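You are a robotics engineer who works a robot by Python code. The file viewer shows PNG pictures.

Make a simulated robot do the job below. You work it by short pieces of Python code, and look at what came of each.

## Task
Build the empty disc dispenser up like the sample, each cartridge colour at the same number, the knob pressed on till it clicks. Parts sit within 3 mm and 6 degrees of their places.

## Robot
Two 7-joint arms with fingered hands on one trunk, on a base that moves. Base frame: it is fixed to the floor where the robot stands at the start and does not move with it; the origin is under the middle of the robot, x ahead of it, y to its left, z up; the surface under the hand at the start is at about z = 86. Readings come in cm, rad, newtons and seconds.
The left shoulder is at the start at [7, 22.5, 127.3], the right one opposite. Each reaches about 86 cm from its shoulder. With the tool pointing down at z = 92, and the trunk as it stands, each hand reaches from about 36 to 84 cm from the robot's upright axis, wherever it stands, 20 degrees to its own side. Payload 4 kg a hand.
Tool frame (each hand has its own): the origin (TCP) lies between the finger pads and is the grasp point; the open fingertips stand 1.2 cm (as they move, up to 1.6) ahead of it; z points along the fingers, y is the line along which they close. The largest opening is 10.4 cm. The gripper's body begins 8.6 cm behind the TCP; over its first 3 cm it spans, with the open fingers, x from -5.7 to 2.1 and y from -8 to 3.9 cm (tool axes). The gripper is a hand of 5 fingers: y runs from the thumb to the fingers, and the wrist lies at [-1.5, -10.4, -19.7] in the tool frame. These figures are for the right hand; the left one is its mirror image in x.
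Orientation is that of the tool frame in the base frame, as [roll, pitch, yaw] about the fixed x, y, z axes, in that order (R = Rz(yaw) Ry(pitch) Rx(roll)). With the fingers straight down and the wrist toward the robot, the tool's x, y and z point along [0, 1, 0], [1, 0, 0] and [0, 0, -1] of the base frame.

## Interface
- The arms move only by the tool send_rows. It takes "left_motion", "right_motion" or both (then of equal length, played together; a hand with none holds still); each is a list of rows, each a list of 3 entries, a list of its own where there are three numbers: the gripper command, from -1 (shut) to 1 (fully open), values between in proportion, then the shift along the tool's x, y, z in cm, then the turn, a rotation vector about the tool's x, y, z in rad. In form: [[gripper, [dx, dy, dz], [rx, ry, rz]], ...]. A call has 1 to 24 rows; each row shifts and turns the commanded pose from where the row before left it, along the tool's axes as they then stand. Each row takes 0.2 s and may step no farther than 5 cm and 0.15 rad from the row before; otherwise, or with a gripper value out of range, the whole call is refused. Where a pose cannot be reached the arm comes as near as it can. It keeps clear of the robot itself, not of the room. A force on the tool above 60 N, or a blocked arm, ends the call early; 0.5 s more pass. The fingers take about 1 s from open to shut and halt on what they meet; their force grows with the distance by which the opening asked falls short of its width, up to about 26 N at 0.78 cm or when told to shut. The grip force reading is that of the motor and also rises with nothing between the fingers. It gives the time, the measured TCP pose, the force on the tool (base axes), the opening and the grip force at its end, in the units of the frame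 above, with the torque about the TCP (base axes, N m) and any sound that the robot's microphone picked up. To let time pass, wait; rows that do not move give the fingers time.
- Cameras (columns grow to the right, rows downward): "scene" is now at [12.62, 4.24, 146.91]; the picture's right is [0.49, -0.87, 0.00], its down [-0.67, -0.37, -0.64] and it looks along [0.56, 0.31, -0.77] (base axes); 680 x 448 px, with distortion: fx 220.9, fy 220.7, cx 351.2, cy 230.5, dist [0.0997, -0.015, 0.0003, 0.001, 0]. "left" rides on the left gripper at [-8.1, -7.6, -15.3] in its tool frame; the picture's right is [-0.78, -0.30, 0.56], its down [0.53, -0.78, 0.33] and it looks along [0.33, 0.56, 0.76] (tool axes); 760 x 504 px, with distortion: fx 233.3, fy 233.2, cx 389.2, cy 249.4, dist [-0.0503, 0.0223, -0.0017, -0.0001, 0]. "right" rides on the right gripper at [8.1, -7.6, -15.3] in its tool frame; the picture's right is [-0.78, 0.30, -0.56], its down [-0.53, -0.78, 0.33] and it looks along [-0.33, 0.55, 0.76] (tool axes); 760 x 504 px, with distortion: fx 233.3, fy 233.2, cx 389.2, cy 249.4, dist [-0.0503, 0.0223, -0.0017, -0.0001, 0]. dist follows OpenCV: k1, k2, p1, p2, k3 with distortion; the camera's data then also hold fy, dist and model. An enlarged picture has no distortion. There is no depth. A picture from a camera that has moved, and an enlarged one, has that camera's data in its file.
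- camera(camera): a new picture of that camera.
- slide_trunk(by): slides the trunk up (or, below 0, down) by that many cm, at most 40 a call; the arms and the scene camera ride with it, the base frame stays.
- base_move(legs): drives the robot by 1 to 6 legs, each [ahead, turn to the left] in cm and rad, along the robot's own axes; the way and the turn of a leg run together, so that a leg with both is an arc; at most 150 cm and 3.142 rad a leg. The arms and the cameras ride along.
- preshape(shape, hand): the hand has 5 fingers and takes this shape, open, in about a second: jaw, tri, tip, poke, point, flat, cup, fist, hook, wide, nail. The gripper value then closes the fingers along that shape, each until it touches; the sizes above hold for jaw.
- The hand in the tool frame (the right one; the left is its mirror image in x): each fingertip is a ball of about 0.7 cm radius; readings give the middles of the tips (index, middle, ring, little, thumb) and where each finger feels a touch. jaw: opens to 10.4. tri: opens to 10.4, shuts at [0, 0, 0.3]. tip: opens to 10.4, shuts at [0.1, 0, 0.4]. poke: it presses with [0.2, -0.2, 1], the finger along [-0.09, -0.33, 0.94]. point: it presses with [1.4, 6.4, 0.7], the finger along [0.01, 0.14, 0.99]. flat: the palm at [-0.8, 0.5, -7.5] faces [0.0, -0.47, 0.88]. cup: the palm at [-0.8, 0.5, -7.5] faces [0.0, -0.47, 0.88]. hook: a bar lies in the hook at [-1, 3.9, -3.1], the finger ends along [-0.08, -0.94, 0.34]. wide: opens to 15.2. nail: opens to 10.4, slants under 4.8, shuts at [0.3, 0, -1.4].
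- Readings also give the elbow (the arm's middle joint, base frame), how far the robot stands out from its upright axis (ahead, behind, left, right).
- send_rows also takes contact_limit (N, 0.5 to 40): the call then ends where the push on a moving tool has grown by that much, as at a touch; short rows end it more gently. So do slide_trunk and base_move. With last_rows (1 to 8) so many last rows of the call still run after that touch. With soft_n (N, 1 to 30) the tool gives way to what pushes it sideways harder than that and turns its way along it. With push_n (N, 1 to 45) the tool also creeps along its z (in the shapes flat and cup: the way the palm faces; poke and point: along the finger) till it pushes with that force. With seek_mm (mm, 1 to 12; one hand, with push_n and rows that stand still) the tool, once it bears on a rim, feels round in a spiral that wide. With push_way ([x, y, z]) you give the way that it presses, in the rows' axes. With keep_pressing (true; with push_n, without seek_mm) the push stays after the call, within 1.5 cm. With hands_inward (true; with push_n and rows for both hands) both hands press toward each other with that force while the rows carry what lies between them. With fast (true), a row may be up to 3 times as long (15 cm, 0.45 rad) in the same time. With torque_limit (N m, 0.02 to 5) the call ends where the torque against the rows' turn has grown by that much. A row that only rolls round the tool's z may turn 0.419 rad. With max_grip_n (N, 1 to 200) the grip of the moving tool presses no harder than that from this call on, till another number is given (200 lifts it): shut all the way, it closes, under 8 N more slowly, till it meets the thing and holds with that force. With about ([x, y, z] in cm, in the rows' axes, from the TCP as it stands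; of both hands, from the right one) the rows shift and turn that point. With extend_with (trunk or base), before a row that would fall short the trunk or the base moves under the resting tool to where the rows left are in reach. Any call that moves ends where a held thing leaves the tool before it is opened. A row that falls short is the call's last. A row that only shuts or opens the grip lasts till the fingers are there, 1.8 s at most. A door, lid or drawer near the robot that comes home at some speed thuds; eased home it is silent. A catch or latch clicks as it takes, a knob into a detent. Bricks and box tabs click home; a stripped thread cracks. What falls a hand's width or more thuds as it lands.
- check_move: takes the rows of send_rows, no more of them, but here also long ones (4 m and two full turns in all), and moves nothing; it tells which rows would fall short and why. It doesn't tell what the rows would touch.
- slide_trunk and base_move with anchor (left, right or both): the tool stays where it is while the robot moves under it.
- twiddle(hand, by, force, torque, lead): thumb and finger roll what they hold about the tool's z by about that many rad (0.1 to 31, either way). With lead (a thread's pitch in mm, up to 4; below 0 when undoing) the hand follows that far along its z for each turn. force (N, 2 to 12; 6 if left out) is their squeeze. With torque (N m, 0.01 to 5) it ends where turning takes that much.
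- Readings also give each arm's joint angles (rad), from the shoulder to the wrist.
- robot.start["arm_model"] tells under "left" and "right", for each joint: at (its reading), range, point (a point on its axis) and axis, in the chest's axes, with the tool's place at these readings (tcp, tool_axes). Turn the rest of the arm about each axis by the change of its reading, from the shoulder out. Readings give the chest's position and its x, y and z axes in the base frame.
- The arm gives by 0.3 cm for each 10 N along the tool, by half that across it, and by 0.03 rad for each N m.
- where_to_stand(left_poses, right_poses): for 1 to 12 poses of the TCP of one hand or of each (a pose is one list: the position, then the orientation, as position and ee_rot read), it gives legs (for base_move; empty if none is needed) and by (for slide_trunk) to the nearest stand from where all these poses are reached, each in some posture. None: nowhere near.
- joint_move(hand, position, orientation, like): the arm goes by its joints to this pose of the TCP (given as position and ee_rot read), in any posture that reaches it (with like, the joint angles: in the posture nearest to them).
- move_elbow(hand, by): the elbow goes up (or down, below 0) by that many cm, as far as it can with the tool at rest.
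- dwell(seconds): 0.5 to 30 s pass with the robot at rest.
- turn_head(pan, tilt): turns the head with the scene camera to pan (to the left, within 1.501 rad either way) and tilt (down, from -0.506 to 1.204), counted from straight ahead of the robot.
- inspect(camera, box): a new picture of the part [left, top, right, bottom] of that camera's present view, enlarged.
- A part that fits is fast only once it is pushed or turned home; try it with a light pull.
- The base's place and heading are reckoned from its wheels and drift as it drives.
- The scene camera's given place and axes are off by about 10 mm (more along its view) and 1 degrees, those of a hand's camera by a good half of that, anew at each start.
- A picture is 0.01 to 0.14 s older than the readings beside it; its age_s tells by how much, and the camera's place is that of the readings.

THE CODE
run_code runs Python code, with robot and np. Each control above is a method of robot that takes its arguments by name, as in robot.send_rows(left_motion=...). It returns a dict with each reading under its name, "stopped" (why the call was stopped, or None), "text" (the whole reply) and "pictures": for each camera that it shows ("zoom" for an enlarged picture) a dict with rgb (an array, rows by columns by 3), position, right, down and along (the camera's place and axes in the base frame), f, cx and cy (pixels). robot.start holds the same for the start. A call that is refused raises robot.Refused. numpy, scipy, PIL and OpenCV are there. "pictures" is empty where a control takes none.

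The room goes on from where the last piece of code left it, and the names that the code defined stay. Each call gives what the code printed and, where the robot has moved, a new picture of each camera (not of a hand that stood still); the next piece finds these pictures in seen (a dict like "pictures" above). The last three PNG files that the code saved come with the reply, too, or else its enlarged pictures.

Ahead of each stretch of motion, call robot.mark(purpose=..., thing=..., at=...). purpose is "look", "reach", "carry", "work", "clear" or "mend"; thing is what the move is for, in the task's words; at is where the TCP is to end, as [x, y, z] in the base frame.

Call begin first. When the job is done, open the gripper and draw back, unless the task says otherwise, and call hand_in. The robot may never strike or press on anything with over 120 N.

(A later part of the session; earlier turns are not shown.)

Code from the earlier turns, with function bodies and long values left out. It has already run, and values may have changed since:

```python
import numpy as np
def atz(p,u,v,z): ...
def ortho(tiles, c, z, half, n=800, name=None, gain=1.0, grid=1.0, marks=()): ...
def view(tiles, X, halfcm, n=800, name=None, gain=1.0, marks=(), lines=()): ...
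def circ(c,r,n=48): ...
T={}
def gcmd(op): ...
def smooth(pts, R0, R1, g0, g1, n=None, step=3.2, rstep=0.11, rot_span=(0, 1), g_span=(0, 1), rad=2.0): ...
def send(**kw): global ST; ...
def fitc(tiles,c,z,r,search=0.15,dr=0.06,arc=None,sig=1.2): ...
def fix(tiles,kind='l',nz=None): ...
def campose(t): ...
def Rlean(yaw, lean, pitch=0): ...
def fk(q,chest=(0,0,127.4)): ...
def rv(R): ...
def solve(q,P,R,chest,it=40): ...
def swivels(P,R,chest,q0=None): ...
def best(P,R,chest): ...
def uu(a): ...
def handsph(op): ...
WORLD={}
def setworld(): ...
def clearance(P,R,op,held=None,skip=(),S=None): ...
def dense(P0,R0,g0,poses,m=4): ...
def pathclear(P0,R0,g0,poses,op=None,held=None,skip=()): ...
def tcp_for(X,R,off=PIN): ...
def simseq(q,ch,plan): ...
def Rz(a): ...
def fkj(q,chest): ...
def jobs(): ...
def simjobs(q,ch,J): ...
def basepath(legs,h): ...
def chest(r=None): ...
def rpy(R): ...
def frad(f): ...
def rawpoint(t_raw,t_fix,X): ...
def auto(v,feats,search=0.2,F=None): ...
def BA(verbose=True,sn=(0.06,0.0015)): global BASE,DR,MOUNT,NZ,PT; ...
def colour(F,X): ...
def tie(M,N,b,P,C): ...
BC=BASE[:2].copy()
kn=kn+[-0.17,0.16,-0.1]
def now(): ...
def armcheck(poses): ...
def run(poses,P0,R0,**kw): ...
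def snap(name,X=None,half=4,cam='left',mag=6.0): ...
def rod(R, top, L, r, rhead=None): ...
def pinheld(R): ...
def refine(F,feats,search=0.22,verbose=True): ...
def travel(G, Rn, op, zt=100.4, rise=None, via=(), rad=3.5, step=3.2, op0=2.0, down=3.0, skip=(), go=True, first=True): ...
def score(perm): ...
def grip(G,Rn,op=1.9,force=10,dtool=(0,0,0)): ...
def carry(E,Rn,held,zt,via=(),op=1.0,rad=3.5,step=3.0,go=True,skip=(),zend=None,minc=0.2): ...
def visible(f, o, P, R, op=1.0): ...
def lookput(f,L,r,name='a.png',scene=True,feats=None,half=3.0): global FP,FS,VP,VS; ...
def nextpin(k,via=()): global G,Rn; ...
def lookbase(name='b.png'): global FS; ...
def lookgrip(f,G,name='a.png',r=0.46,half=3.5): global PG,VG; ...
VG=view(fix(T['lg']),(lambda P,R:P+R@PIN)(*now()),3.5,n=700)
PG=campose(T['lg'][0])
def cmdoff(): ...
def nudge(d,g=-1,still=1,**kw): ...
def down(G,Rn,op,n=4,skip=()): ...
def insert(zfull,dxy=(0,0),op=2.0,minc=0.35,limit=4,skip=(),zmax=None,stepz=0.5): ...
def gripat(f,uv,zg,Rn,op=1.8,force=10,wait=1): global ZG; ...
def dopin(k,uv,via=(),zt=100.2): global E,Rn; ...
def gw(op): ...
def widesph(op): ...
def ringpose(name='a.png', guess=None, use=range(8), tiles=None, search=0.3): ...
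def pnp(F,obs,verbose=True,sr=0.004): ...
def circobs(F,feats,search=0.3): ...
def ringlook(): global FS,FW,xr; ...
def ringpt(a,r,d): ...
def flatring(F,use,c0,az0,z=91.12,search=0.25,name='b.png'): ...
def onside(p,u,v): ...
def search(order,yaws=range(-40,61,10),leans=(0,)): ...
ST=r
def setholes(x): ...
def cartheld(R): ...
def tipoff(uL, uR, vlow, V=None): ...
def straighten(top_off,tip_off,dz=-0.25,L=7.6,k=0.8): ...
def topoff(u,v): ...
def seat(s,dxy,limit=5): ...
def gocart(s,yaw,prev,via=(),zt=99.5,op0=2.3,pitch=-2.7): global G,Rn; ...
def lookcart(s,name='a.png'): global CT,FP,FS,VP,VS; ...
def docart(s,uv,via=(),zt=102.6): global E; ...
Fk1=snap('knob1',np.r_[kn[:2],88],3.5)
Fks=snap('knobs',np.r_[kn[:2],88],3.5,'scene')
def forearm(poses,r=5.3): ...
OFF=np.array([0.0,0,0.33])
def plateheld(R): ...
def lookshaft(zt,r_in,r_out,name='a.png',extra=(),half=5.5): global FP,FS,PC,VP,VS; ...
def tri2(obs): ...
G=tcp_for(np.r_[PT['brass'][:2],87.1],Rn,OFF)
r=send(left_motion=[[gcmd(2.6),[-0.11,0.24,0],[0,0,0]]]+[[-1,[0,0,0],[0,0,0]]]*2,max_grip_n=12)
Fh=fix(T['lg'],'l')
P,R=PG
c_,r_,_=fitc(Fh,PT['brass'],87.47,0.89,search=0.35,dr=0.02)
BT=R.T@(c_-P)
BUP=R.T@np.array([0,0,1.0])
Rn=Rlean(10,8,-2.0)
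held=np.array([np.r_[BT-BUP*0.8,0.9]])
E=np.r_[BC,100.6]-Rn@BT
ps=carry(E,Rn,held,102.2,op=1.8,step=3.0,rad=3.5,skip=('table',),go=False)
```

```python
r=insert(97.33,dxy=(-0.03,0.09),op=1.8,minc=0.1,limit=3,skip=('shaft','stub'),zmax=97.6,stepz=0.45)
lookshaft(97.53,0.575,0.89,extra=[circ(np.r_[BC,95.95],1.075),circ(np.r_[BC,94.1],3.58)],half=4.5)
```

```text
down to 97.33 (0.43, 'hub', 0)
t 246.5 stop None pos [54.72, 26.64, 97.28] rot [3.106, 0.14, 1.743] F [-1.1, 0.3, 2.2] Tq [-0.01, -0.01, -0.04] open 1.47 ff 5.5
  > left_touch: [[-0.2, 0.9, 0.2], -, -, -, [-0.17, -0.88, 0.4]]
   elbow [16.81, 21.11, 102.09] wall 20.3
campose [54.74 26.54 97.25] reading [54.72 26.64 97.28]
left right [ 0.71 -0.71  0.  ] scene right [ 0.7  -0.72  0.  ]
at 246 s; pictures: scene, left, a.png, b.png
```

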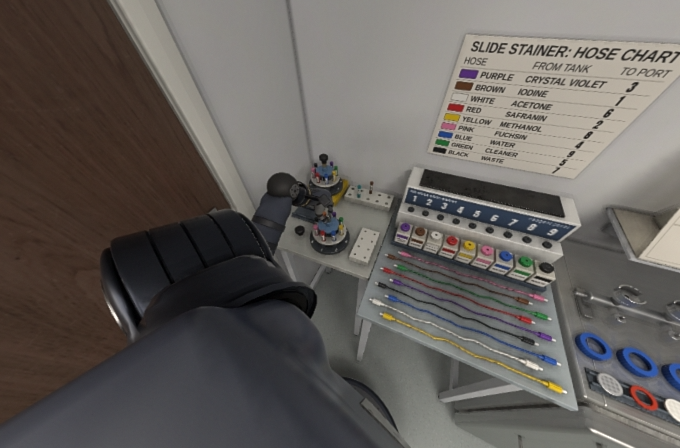

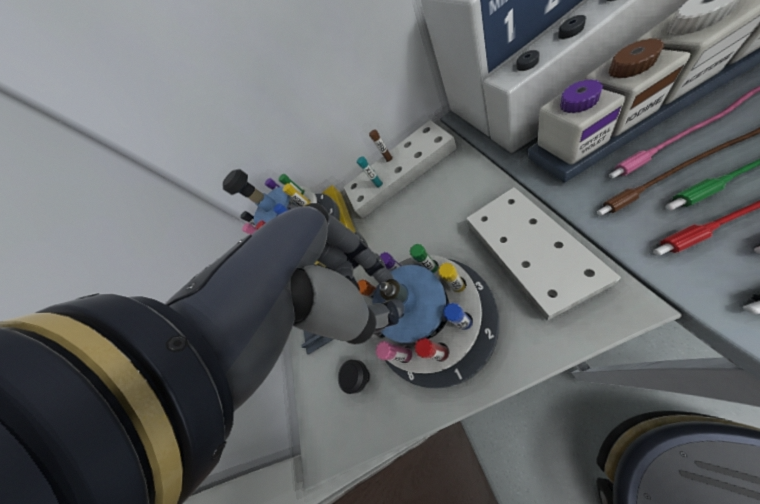

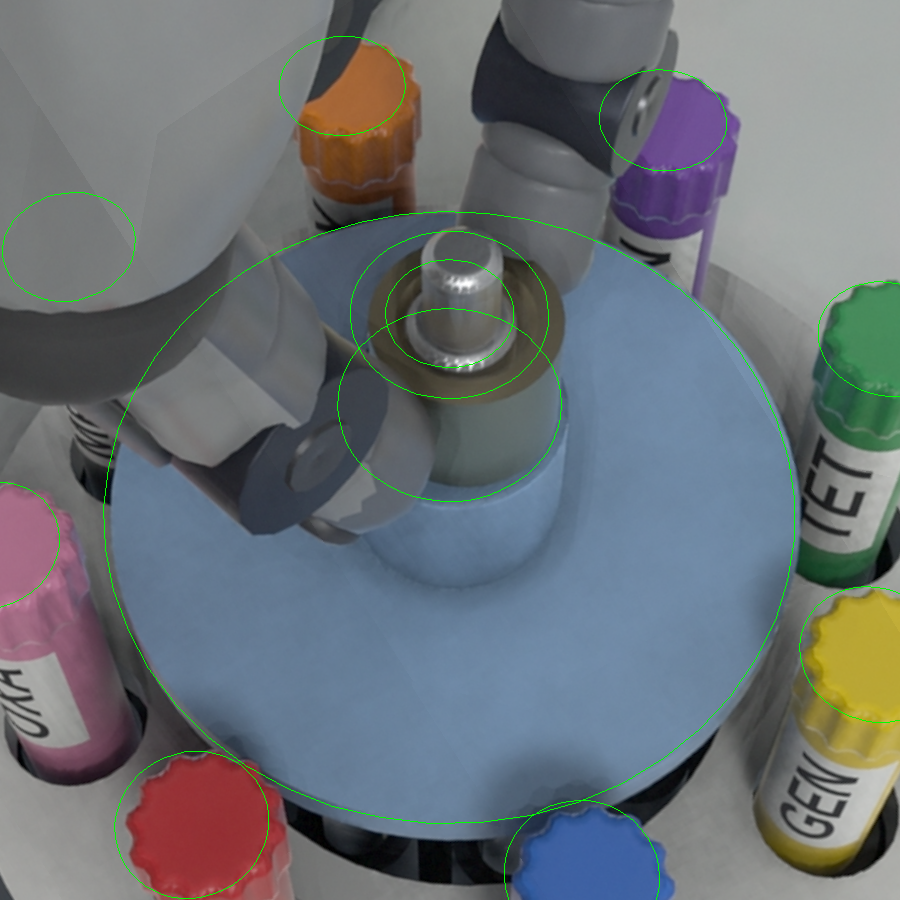

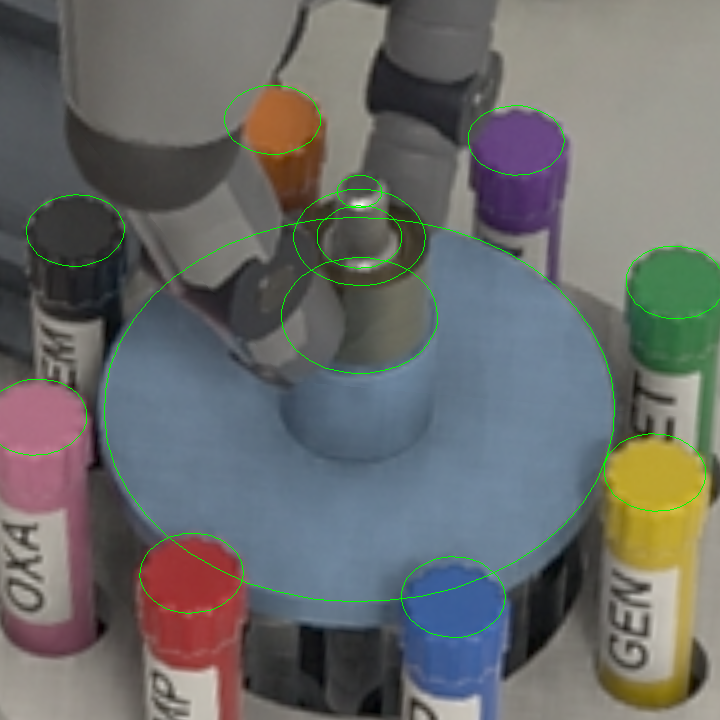

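```python
Fk2=snap('knob2',np.r_[53,38,87],10); Fk2s=snap('knob2s',np.r_[53,38,87],11,'scene')
ortho(Fk2s,(54,38),86.0,10,name='a.png',gain=1.5,marks=[(kn[0],kn[1],1.8)])
for F_ in (Fk1,Fks,Fk2,Fk2s):
    c_,r_,_=fitc(F_,kn,89.04,1.3,search=0.3,dr=0.05); print(F_[0]['position'],c_,r_)
WORLD['sleeve']=(*BC,0.89,86,97.55)
Wk=WORLD.pop('knob')
for yaw in (0,10,20,30,40,50):
  for lean in (-8,0,8):
    R_=Rlean(yaw,lean,-2.0); G_=tcp_for(np.r_[kn[:2],88.15],R_,OFF)
    ps=smooth([now()[0],np.r_[BC,101],np.r_[G_[:2],99],G_],now()[1],R_,0,0)
    print(yaw,lean,clearance(G_,R_,4.9,skip=('table',)),armcheck(ps),forearm(ps)[:2])
WORLD['knob']=Wk
```

```text
[ 41.98  20.46 114.18] [49.97 36.45 89.04] 1.3280759016387433
[ 18.56  -8.65 151.69] [49.95 36.65 89.04] 1.3379735633191707
[ 47.49  19.09 113.32] [50.05 36.51 89.04] 1.3251812547503599
[ 18.53  -8.67 151.67] [49.95 36.63 89.04] 1.3376104867060508
0 -8 (2.08, 'cart7', 7) {'wall': 15.8, 'axis': 34.6, 'err': 0.0, 'lim': 0.37} (5.54, 'wall')
0 0 (2.49, 'base', 0) {'wall': 15.8, 'axis': 35.3, 'err': 0.0, 'lim': 0.38} (3.85, 'wall')
0 8 (2.01, 'wall', 34) {'wall': 15.8, 'axis': 35.6, 'err': 0.0, 'lim': 0.39} (1.51, 'wall')
10 -8 (2.69, 'cart7', 7) {'wall': 16.5, 'axis': 33.2, 'err': 0.0, 'lim': 0.36} (6.76, 'wall')
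10 0 (3.03, 'base', 0) {'wall': 16.6, 'axis': 33.7, 'err': 0.0, 'lim': 0.37} (5.03, 'wall')
10 8 (3.04, 'base', 0) {'wall': 16.7, 'axis': 34.2, 'err': 0.0, 'lim': 0.38} (3.28, 'wall')
20 -8 (3.07, 'cart7', 28) {'wall': 17.1, 'axis': 32.0, 'err': 0.0, 'lim': 0.36} (7.97, 'wall')
20 0 (3.56, 'base', 0) {'wall': 17.4, 'axis': 32.1, 'err': 0.0, 'lim': 0.36} (6.23, 'wall')
20 8 (3.58, 'base', 0) {'wall': 17.5, 'axis': 32.3, 'err': 0.0, 'lim': 0.37} (4.52, 'wall')
30 -8 (3.17, 'cart7', 28) {'wall': 17.8, 'axis': 31.0, 'err': 0.0, 'lim': 0.35} (9.17, 'wall')
30 0 (3.49, 'base', 8) {'wall': 18.1, 'axis': 30.6, 'err': 0.0, 'lim': 0.36} (7.46, 'wall')
30 8 (3.49, 'base', 8) {'wall': 18.3, 'axis': 30.4, 'err': 0.0, 'lim': 0.36} (5.77, 'wall')
40 -8 (2.95, 'base', 8) {'wall': 18.4, 'axis': 30.3, 'err': 0.0, 'lim': 0.34} (9.43, 'table')
40 0 (2.95, 'base', 8) {'wall': 18.8, 'axis': 29.4, 'err': 0.0, 'lim': 0.35} (8.68, 'wall')
40 8 (2.95, 'base', 8) {'wall': 19.2, 'axis': 28.7, 'err': 0.0, 'lim': 0.35} (7.05, 'wall')
50 -8 (2.3, 'stub', 35) {'wall': 19.0, 'axis': 30.0, 'err': 0.0, 'lim': 0.34} (8.65, 'cart1')
50 0 (2.41, 'base', 8) {'wall': 19.5, 'axis': 28.5, 'err': 0.0, 'lim': 0.34} (8.79, 'table')
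50 8 (2.41, 'base', 8) {'wall': 20.0, 'axis': 27.2, 'err': 0.0, 'lim': 0.35} (8.36, 'wall')
at 246 s; pictures: a.png
```

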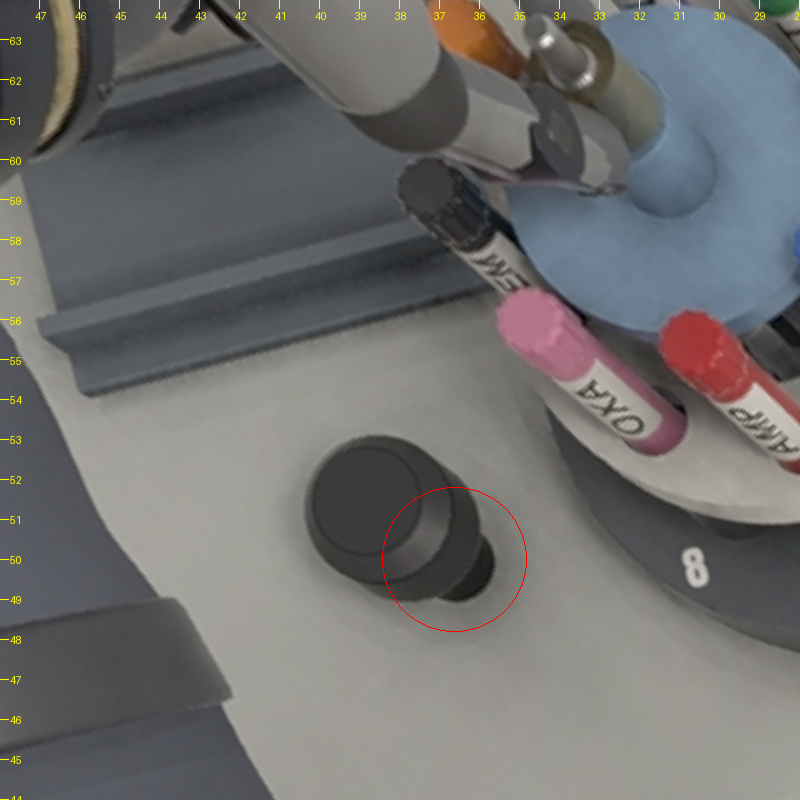

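```python
PT['knob']=np.array([49.99,36.56,89.04]); WORLD['knob']=(49.99,36.56,1.8,86,89.05)
for i in range(12): WORLD[f'stand{i}']=(55.2+i*0.255+0.0,45.6-i*0.967,1.0,86,87.6)
Ws=WORLD.pop('sleeve')
Rn=Rlean(25,0,-2.2); G=tcp_for(np.r_[PT['knob'][:2],88.15],Rn,np.array([0,0,0.38]))
robot.mark(purpose='reach',thing='knob',at=G.tolist())
travel(G,Rn,5.0,zt=101,op0=2.8,down=7,step=3.0,rad=3.5)
WORLD['sleeve']=Ws
lookgrip('knob',G,r=1.33,half=4.5)
Fh=fix(T['lg'],'l'); P,R=PG
for z in (89.15,89.04,88.9):
    c_,r_,_=fitc(Fh,PT['knob'],z,1.33,search=0.35,dr=0.05); print(z,c_,r_,'tool at pinch',R.T@(np.r_[c_[:2],z-0.89]-P))
print(ST['left_fingertips'])
FS=snap('sp',np.r_[BC,95],9,'scene'); VS=view(FS,np.r_[BC,95],6,name='b.png',gain=1.4,n=720,lines=[circ(np.r_[BC,95.95],1.075),circ(np.r_[BC,97.53],0.89),circ(np.r_[BC,94.1],3.58)])
```

```text
12 clear (0.63, 'knob', 8) [50.  36.6 89.4] {'wall': 18.2, 'axis': 31.7, 'err': 0.0, 'lim': 0.37}
t 250.1 stop None pos [49.8, 36.57, 88.35] rot [3.106, -0.005, 2.007] F [0.2, -0.2, 0.4] Tq [0.01, -0.05, -0.02] open 4.8 ff 0.0
   elbow [12.4, 18.29, 101.79] wall 21.9
at [49.96 36.44 88.27] [49.8  36.57 88.35] want [49.98 36.55 88.53] diff(tool) [ 0.1   0.07 -0.25] rot [-1.37 -4.5   0.  ]
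expected at px [350.46 289.19]
89.15 [50.06 36.47 89.15] 1.3128440893214215 tool at pinch [-0.02  0.1   0.02]
89.04 [50.09 36.56 89.04] 1.3227186104736477 tool at pinch [0.05 0.16 0.13]
88.9 [50.14 36.67 88.9 ] 1.335179395290166 tool at pinch [0.13 0.24 0.27]
[[-0.06, 3.17, 0.48], [0.97, -0.41, -4.66], [2.47, -0.7, -5.58], [3.65, -0.78, -6.18], [-0.02, -3.17, 0.22]]
at 250 s; pictures: scene, left, a.png, b.png
```

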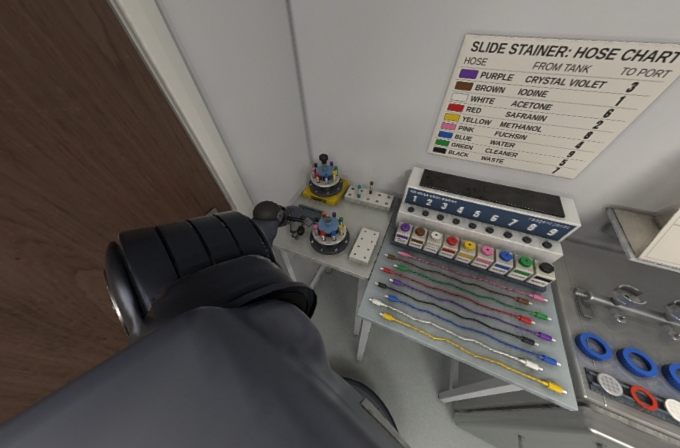

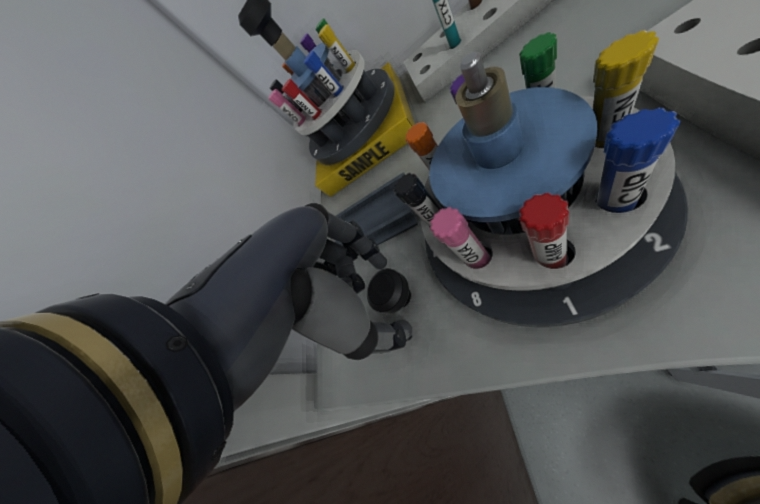

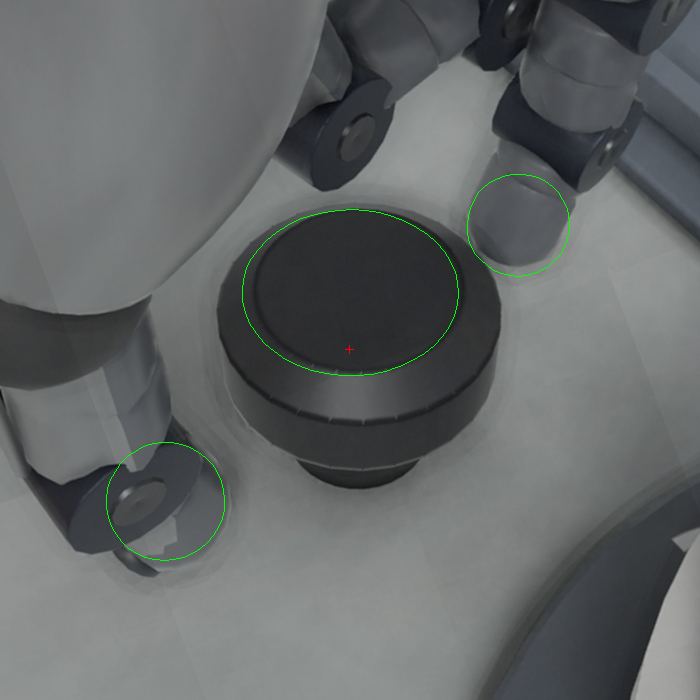

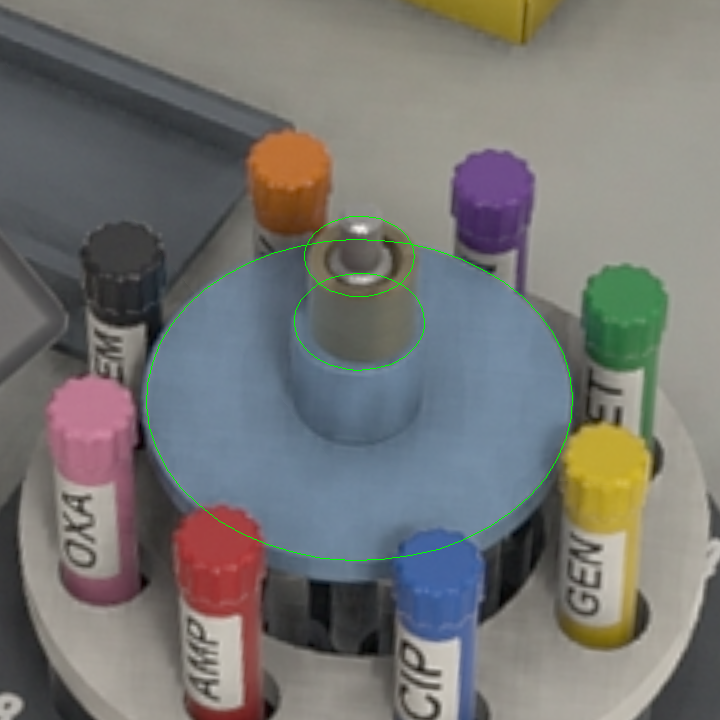

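```python
Fst=snap('stub',np.r_[BC,96.5],4); 
view(Fst,np.r_[BC,96.5],3,name='b.png',gain=1.4,n=720,lines=[circ(np.r_[BC,95.95],1.075),circ(np.r_[BC,97.53],0.89),circ(np.r_[BC,98.42],0.3)])
r=send(left_motion=[[gcmd(4.5),[0.05,0.12,-0.17],[0,0,0]]]+[[-1,[0,0,0],[0,0,0]]]*2,max_grip_n=20); print(r['left_fingertips'][0],r['left_fingertips'][4])
lookgrip('knob',G,r=1.33,half=4.5)
Fh=fix(T['lg'],'l'); P,R=PG; Tk0=T['lg']
c_,r_,_=fitc(Fh,PT['knob'],89.04,1.325,search=0.35,dr=0.02); KT=R.T@(c_-P); KUP=R.T@np.array([0,0,1.0]); print(c_,r_,KT,R.T@(np.r_[c_[:2],88.15]-P))
```

```text
t 252.0 stop None pos [49.96, 36.6, 88.66] rot [3.107, -0.006, 2.007] F [-0.3, -0.6, 0.7] Tq [0.03, -0.01, 0.05] open 2.84 ff 20.5
  > left_touch: [[0.01, 1.78, 0.44], -, -, -, [-0.02, -1.8, 0.27]]
[-0.01, 2.11, 0.39] [0.05, -2.29, 0.28]
at [49.98 36.52 88.57] [49.96 36.6  88.66] want [49.98 36.55 88.53] diff(tool) [0.04 0.01 0.04] rot [-1.57 -3.68  0.09]
expected at px [350.94 309.28]
[50.   36.62 89.04] 1.3280925821443472 [ 0.08  0.07 -0.47] [0.08 0.04 0.42]
at 252 s; pictures: scene, left, b.png, a.png
```

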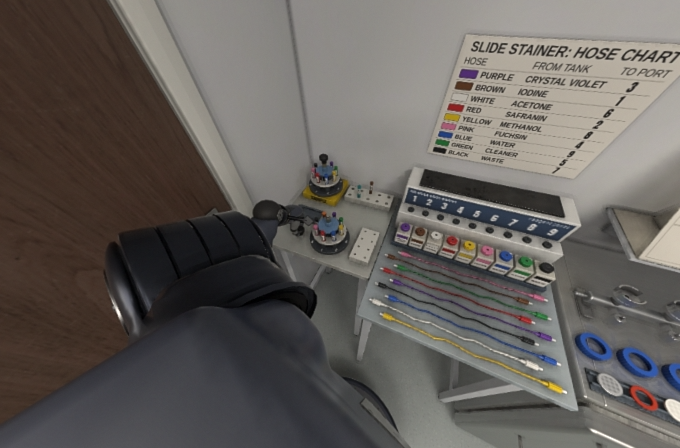

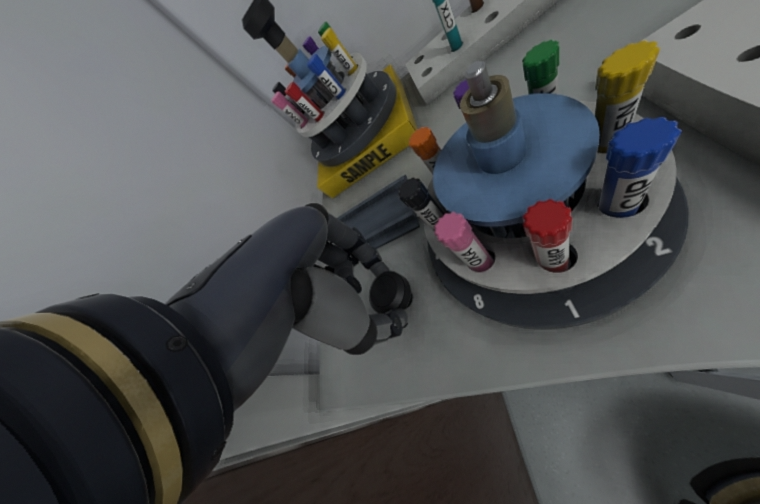

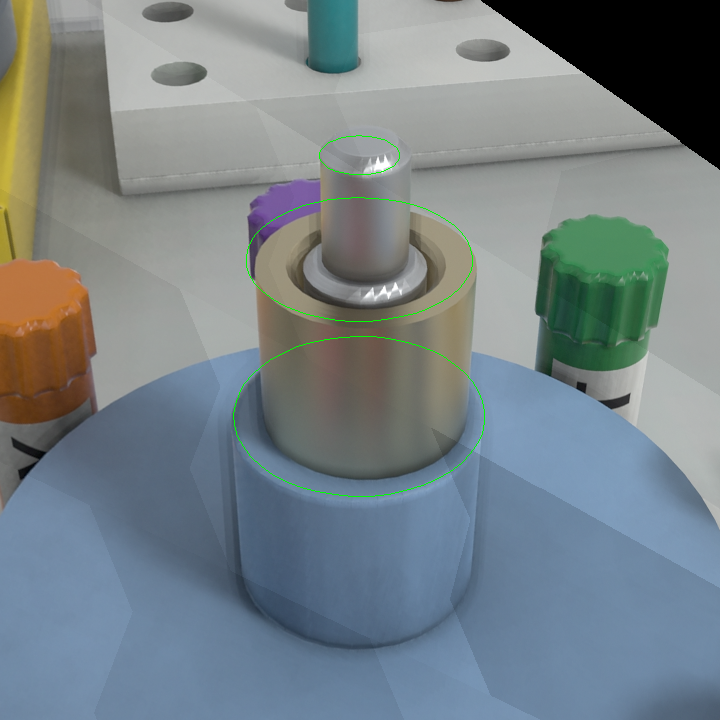

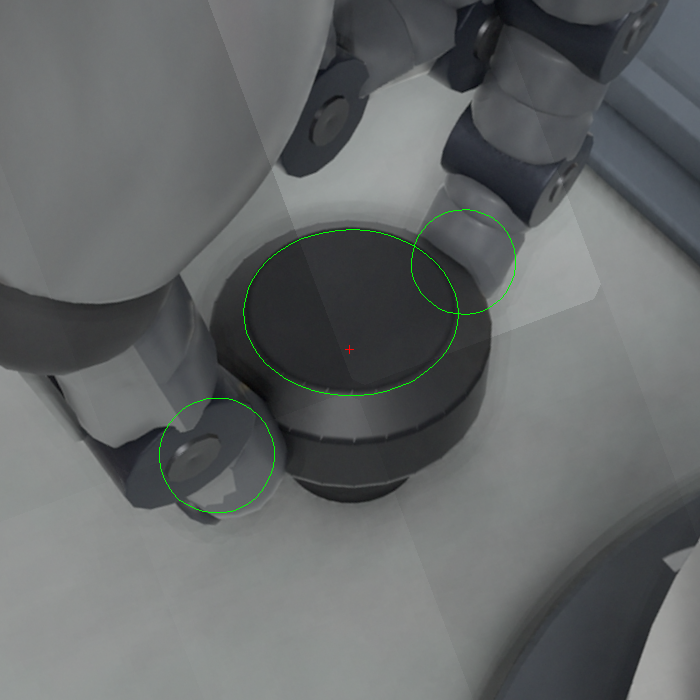

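```python
WORLD.pop('knob'); WORLD['stub']=(*BC,0.35,86,98.52)
Rn=Rlean(8,0,-2.2)
held=np.array([np.r_[KT-KUP*1.0,1.85],np.r_[KT-KUP*2.14,1.0]])
E=np.r_[BC,102.15]-Rn@KT; print(E)
robot.mark(purpose='carry',thing='knob',at=(E-[0,0,1.5]).tolist())
carry(E,Rn,held,103.6,op=3.6,step=2.6,rad=3.5,skip=('table',))
def knoblines(zt): return [circ(np.r_[BC,zt-0.45],1.8),circ(np.r_[BC,zt-1.44],1.8),circ(np.r_[BC,zt-3.14],1.0)]
lookshaft(102.15,1.325,1.325,extra=knoblines(102.15)+[circ(np.r_[BC,97.5],0.89),circ(np.r_[BC,95.95],1.075),circ(np.r_[BC,94.1],3.58)],half=4.8)
print(PC[0]+PC[1]@KT)
```

```text
[ 54.7   26.26 101.68]
14 clear (0.49, 'stub', 37) [ 54.7  26.3 101.7] {'wall': 16.7, 'axis': 32.0, 'err': 0.0, 'lim': 0.29}
t 255.2 stop None pos [54.92, 26.58, 101.94] rot [3.1, 0.001, 1.708] F [-0.2, -0.2, 0.5] Tq [0.0, 0.01, 0.0] open 2.94 ff 20.3
  > left_touch: [[-0.2, 1.73, 0.36], -, -, -, [0.02, -1.74, 0.32]]
   elbow [18.48, 23.59, 103.33] wall 18.3
campose [ 54.73  26.49 101.75] reading [ 54.92  26.58 101.94]
left right [ 0.78 -0.62  0.  ] scene right [ 0.7  -0.72  0.  ]
[ 54.76  26.58 102.23]
at 255 s; pictures: scene, left, a.png, b.png
```

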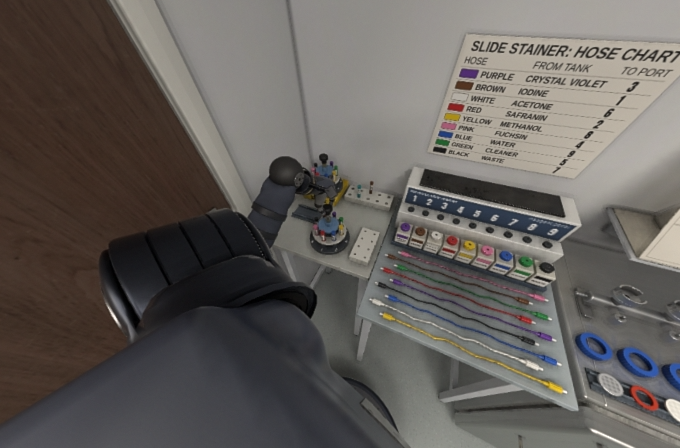

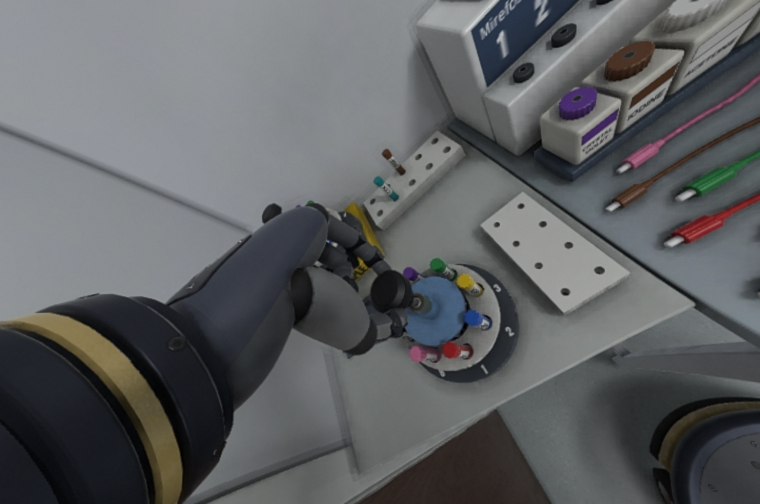

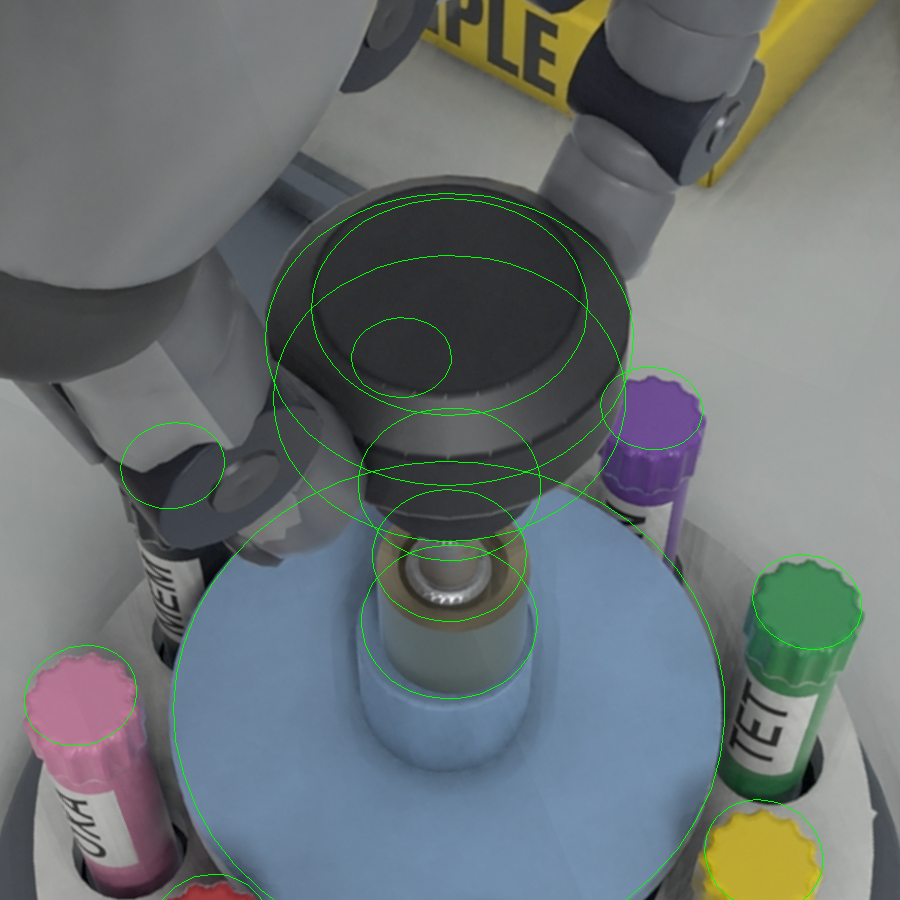

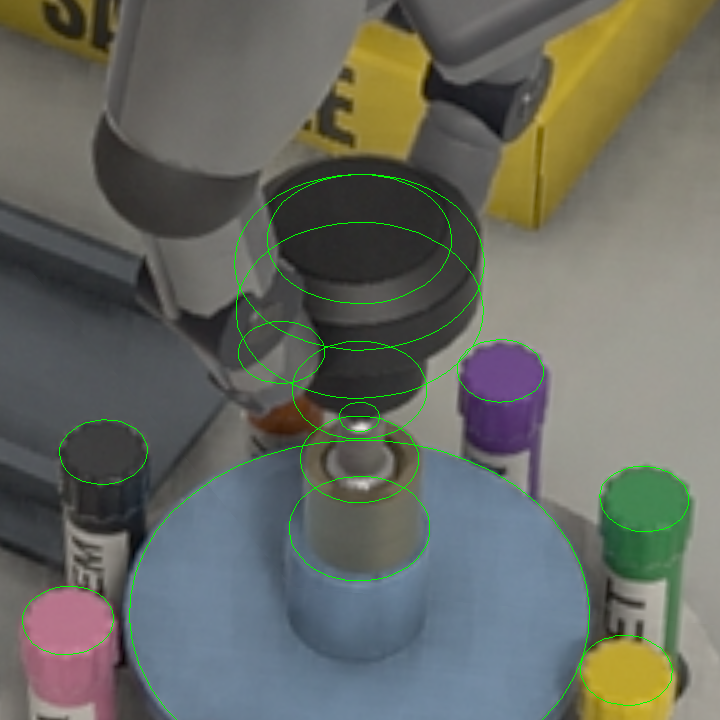

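```python
res=[]
for rep in range(2):
    F=snap('lp',np.r_[BC,96],8,mag=5.5); Pc,Rc=campose(T['lp'][0]); FSs=snap('sp',np.r_[BC,97],9,'scene')
    # cap tops as the scene camera sees them (they lean a little in their sockets)
    caps={j:fitc(FSs,PT[f'cart{j}'],95.25,0.66,search=0.25,dr=0)[0] for j in (8,1,2,3,4,5)}
    obs=[(f'c{j}',fitc(F,caps[j],95.25,0.66,search=0.3,dr=0)[0],caps[j]) for j in caps]
    Fp,x=pnp(F,obs,sr=0.002)
    c_,r_,_=fitc(F,np.r_[BC,0],Pc[2]+0.475,1.325,search=0.4,dr=0.02); kt=Rc.T@(c_-Pc); print('knob in tool',kt,r_,'was',KT)
    print('tcp',Pc,Pc+x[:3])
    for nm,FF in (('left',Fp),('scene',FSs)):
        sh=fitc(FF,np.r_[BC,0],97.5,0.48,search=0.2,dr=0.02,arc=(150,330))
        sl=fitc(FF,np.r_[BC,0],97.5,0.89,search=0.2,dr=0.02,arc=(150,330))
        print(nm,'shoulder',sh[0],round(sh[1],2),'sleeve',sl[0],round(sl[1],2))
        for z in (102.2,102.35,102.5):
            k=fitc(FF,np.r_[BC,0],z,1.325,search=0.45,dr=0.02); k2=fitc(FF,k[0],z-3.14,1.0,search=0.2,dr=0.0,arc=(190,270)); print('   ',z,k[0],round(k[1],3),'foot',k2[0])
Vl=view(Fp,np.r_[BC,99],2.2,name='a.png',gain=2.2,n=800); Vs=view(FSs,np.r_[BC,99],2.2,name='b.png',gain=2.2,n=800)
```

```text
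cam [0.03 0.01 0.1 ] [ 0.06 -0.12  0.63] {'c8': 0.01, 'c1': 0.04, 'c2': 0.08, 'c3': 0.08, 'c4': 0.03, 'c5': 0.03}
knob in tool [-0.02  0.11 -0.47] 1.320518101821711 was [ 0.08  0.07 -0.47]
tcp [ 54.73  26.49 101.75] [ 54.76  26.5  101.85]
left shoulder [54.69 26.29 97.5 ] 0.5 sleeve [54.76 26.29 97.5 ] 0.9
    102.2 [ 54.91  26.58 102.2 ] 1.332 foot [54.96 26.58 99.06]
    102.35 [ 54.83  26.49 102.35] 1.319 foot [54.91 26.51 99.21]
    102.5 [ 54.75  26.39 102.5 ] 1.305 foot [54.85 26.44 99.36]
scene shoulder [54.69 26.28 97.5 ] 0.5 sleeve [54.92 26.57 97.5 ] 0.88
    102.2 [ 54.98  26.61 102.2 ] 1.324 foot [55.01 26.61 99.06]
    102.35 [ 54.87  26.5  102.35] 1.319 foot [54.9  26.52 99.21]
    102.5 [ 54.76  26.4  102.5 ] 1.316 foot [54.8  26.42 99.36]
cam [0.03 0.01 0.09] [ 0.08 -0.17  0.71] {'c8': 0.02, 'c1': 0.04, 'c2': 0.08, 'c3': 0.08, 'c4': 0.03, 'c5': 0.04}
knob in tool [-0.02  0.11 -0.47] 1.321677767513017 was [ 0.08  0.07 -0.47]
tcp [ 54.73  26.49 101.75] [ 54.76  26.5  101.84]
left shoulder [54.69 26.29 97.5 ] 0.5 sleeve [54.75 26.29 97.5 ] 0.9
    102.2 [ 54.9   26.58 102.2 ] 1.331 foot [54.96 26.59 99.06]
    102.35 [ 54.83  26.49 102.35] 1.32 foot [54.9  26.51 99.21]
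    102.5 [ 54.75  26.39 102.5 ] 1.306 foot [54.85 26.44 99.36]
scene shoulder [54.68 26.28 97.5 ] 0.5 sleeve [54.92 26.57 97.5 ] 0.88
    102.2 [ 54.98  26.61 102.2 ] 1.325 foot [55.01 26.61 99.06]
    102.35 [ 54.87  26.5  102.35] 1.321 foot [54.9  26.52 99.21]
    102.5 [ 54.76  26.4  102.5 ] 1.318 foot [54.8  26.42 99.36]
at 255 s; pictures: a.png, b.png
```

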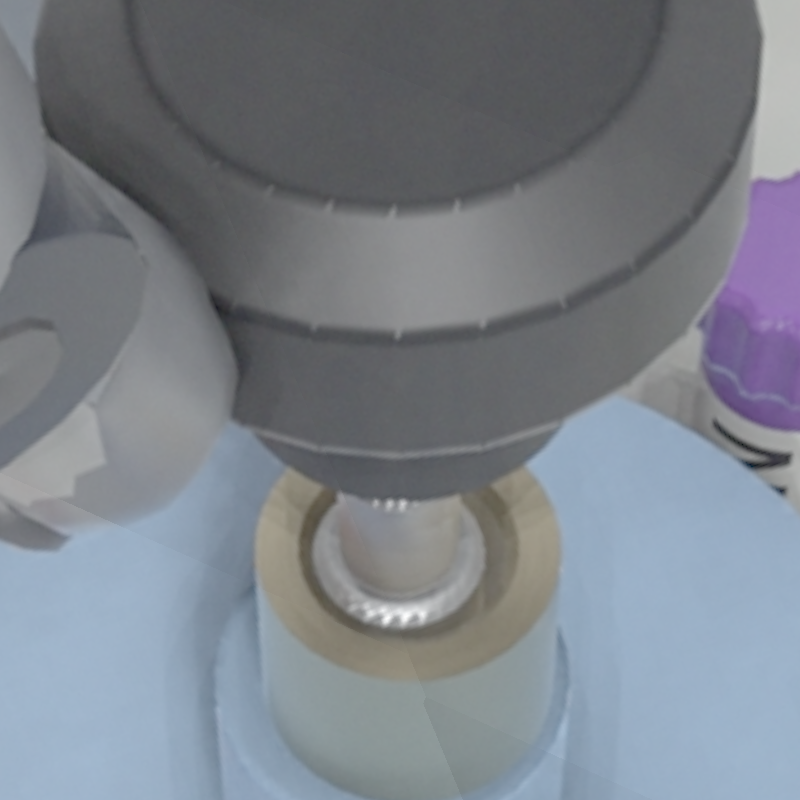

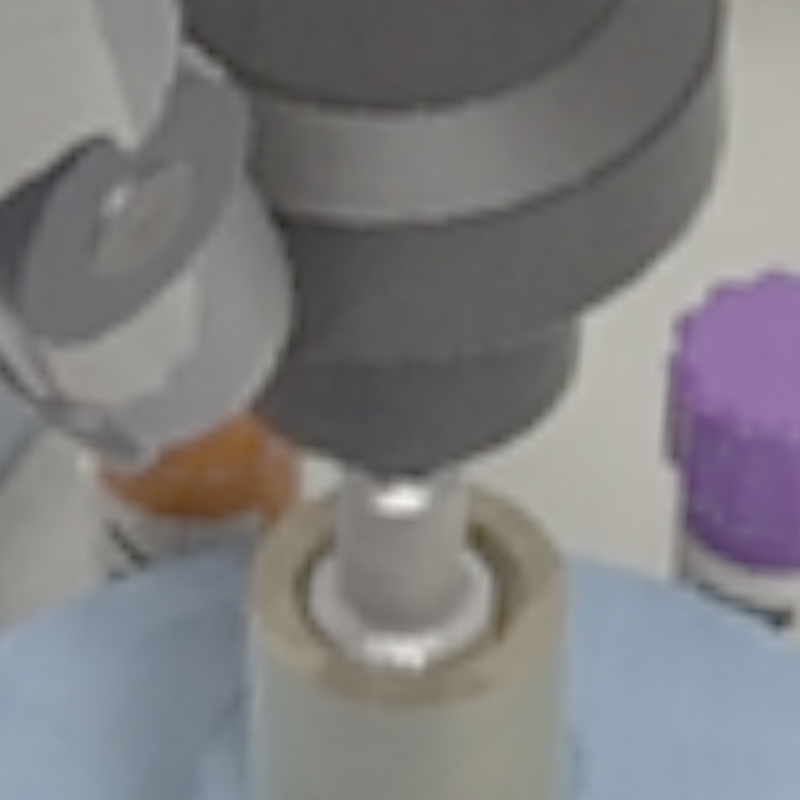

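```python
P,R=now(); d=np.array([-0.11,-0.12]); print(P)
ps=[(np.r_[P[:2]+d,P[2]-dz],R,-1) for dz in (0.05,0.3,0.55,0.8,1.05,1.3,1.5,1.7)]
r=run(ps,P,R,contact_limit=4)
def knobnow(name='a.png',zs=(100.7,101.0,101.3)):
    global Fp,FSs
    F=snap('lp',np.r_[BC,96],8,mag=5.5); Pc,Rc=campose(T['lp'][0]); FSs=snap('sp',np.r_[BC,97],9,'scene')
    obs=[(f'c{j}',fitc(F,caps[j],95.25,0.66,search=0.3,dr=0)[0],caps[j]) for j in caps]
    Fp,x=pnp(F,obs,sr=0.002); zt=Pc[2]+x[2]+0.475
    c_,r_,_=fitc(F,np.r_[BC,0],Pc[2]+0.475,1.325,search=0.5,dr=0.03); print('knob in tool',Rc.T@(c_-Pc),round(r_,3),'tcp',Pc+x[:3],'top z',round(zt,2))
    for nm,FF in (('left',Fp),('scene',FSs)): print(nm,fitc(FF,np.r_[BC,0],zt,1.325,search=0.5,dr=0.02)[:2])
    L=[circ(np.r_[BC,100.68],1.325),circ(np.r_[BC,97.54],1.0)]
    view(Fp,np.r_[BC,98.5],3.5,name='a.png',gain=2.0,n=800,lines=L); view(FSs,np.r_[BC,98.5],3.5,name='b.png',gain=2.0,n=800,lines=L)
knobnow()
```

```text
[ 54.8   26.53 101.83]
t 257.1 stop None pos [54.5, 26.21, 100.13] rot [3.098, 0.003, 1.711] F [1.0, 1.1, 3.3] Tq [0.0, -0.01, -0.02] open 2.91 ff 19.9
  > left_touch: [[-0.16, 1.81, 0.41], -, -, -, [-0.21, -1.8, 0.31]]
   elbow [17.25, 22.69, 102.58] wall 18.8
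cam [-0.11  0.06  0.14] [0.28 0.28 0.69] {'c8': 0.02, 'c1': 0.05, 'c2': 0.07, 'c3': 0.06, 'c4': 0.03, 'c5': 0.03}
knob in tool [-0.09  0.09 -0.47] 1.332 tcp [ 54.53  26.31 100.27] top z 100.74
left (array([ 54.6 ,  26.25, 100.74]), np.float64(1.3313093878812632))
scene (array([ 54.65,  26.27, 100.74]), np.float64(1.3428790499272982))
at 257 s; pictures: scene, left, a.png, b.png
```

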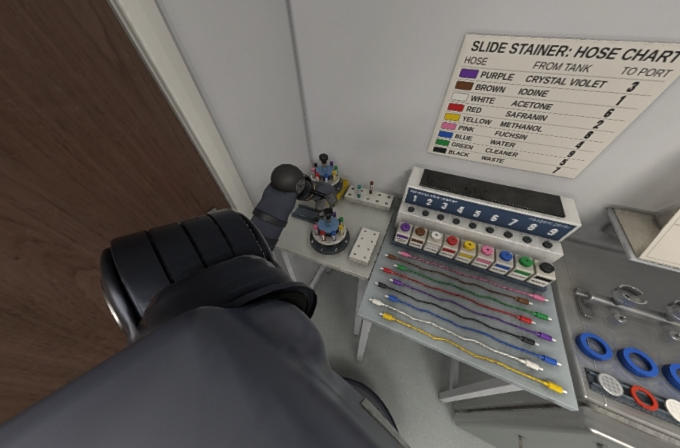

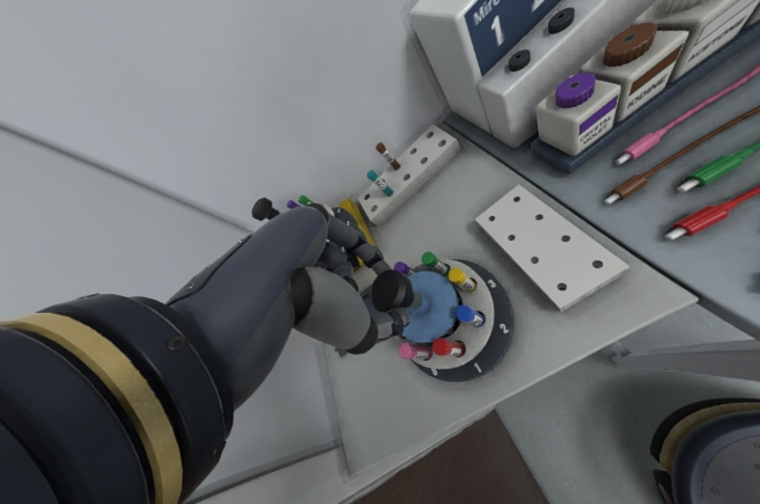

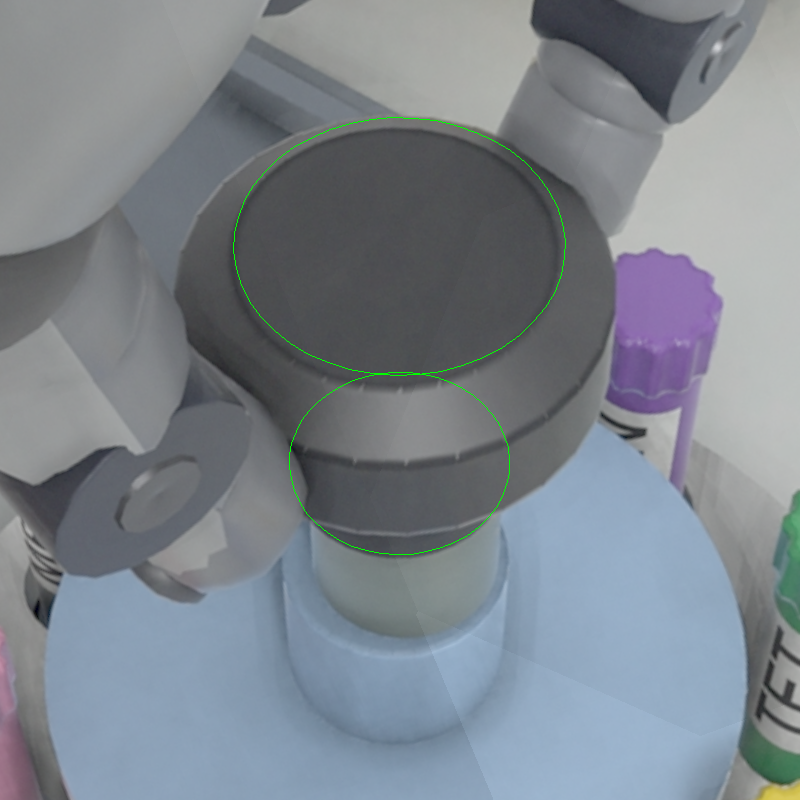

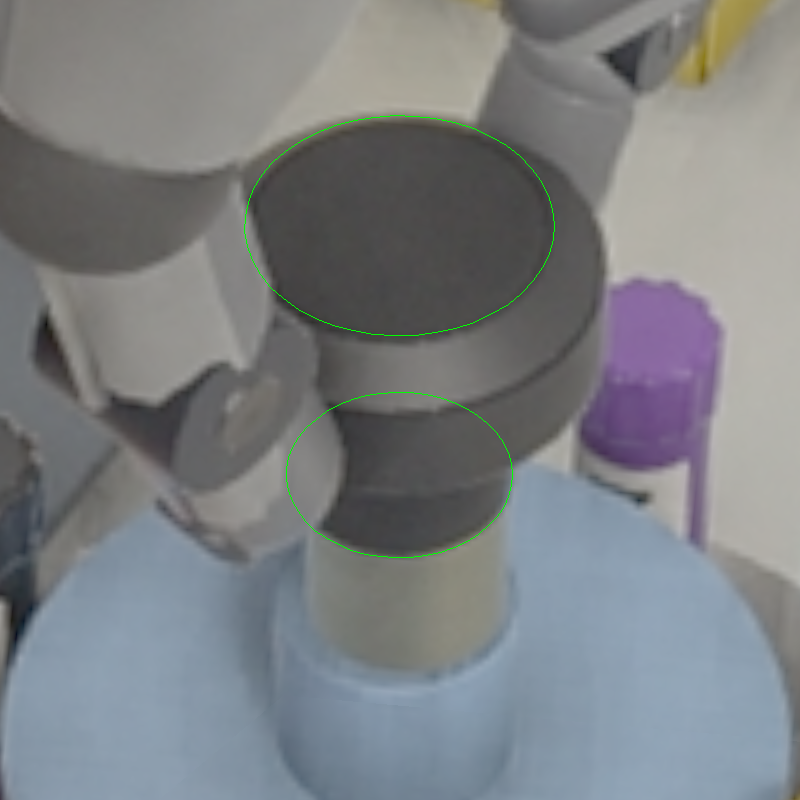

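```python
P,R=now(); robot.mark(purpose='work',thing='knob',at=(P-[0,0,0.1]).tolist())
dn=(R.T@np.array([0,0,-1.0])).tolist(); st=(R.T@np.array([0.06,0.05,0])).tolist()
r=send(left_motion=[[-1,st,[0,0,0]]]+[[-1,[0,0,0],[0,0,0]]]*6,push_n=20,push_way=dn,max_grip_n=24)
print('\n'.join(l for l in r['text'].split('\n') if not l.startswith(('right','chest','trunk','robot','stands','head'))))
knobnow()
```

```text
t 258.6 stop None pos [54.67, 26.32, 99.95] rot [3.092, 0.001, 1.708] F [-0.8, 0.1, 19.6] Tq [-0.04, 0.07, 0.0] open 2.85 ff 23.5
  > left_touch: [[-0.03, 1.84, 0.42], -, -, -, [0.01, -1.79, 0.38]]
time_s: 258.6
left_position: [54.67, 26.32, 99.95]
left_ee_rot: [3.092, 0.001, 1.708]
left_wrist_force: [-0.8, 0.1, 19.6]
left_mean force: [-0.3, -0.65, 17.26]
left_wrist_torque: [-0.04, 0.07, 0.0]
left_opening: 2.85
left_finger_force: 23.5
left_shape: tip
left_fingertips: [[0.17, 2.25, 0.38], [0.98, -0.17, -5.88], [2.55, -0.48, -6.57], [3.64, -0.56, -7.0], [-0.13, -2.28, 0.19]]
left_touch: [[-0.03, 1.84, 0.42], -, -, -, [0.01, -1.79, 0.38]]
left_joint angles: [-0.218, 0.407, 0.674, 2.178, 0.536, -1.484, 0.037]
left_elbow: [17.17, 22.63, 102.95]
left joints allow a turn about the tool's z of: [3.665, -4.189]
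heard: snap
cam [ 0.04 -0.13  0.06] [-0.45 -0.43  0.96] {'c8': 0.02, 'c1': 0.05, 'c2': 0.07, 'c3': 0.07, 'c4': 0.02, 'c5': 0.04}
knob in tool [ 0.15  0.28 -0.46] 1.34 tcp [ 54.56  26.21 100.  ] top z 100.48
left (array([ 54.79,  26.39, 100.48]), np.float64(1.3397076532827947))
scene (array([ 54.86,  26.42, 100.48]), np.float64(1.3349406065518945))
at 259 s; pictures: scene, a.png, b.png
```

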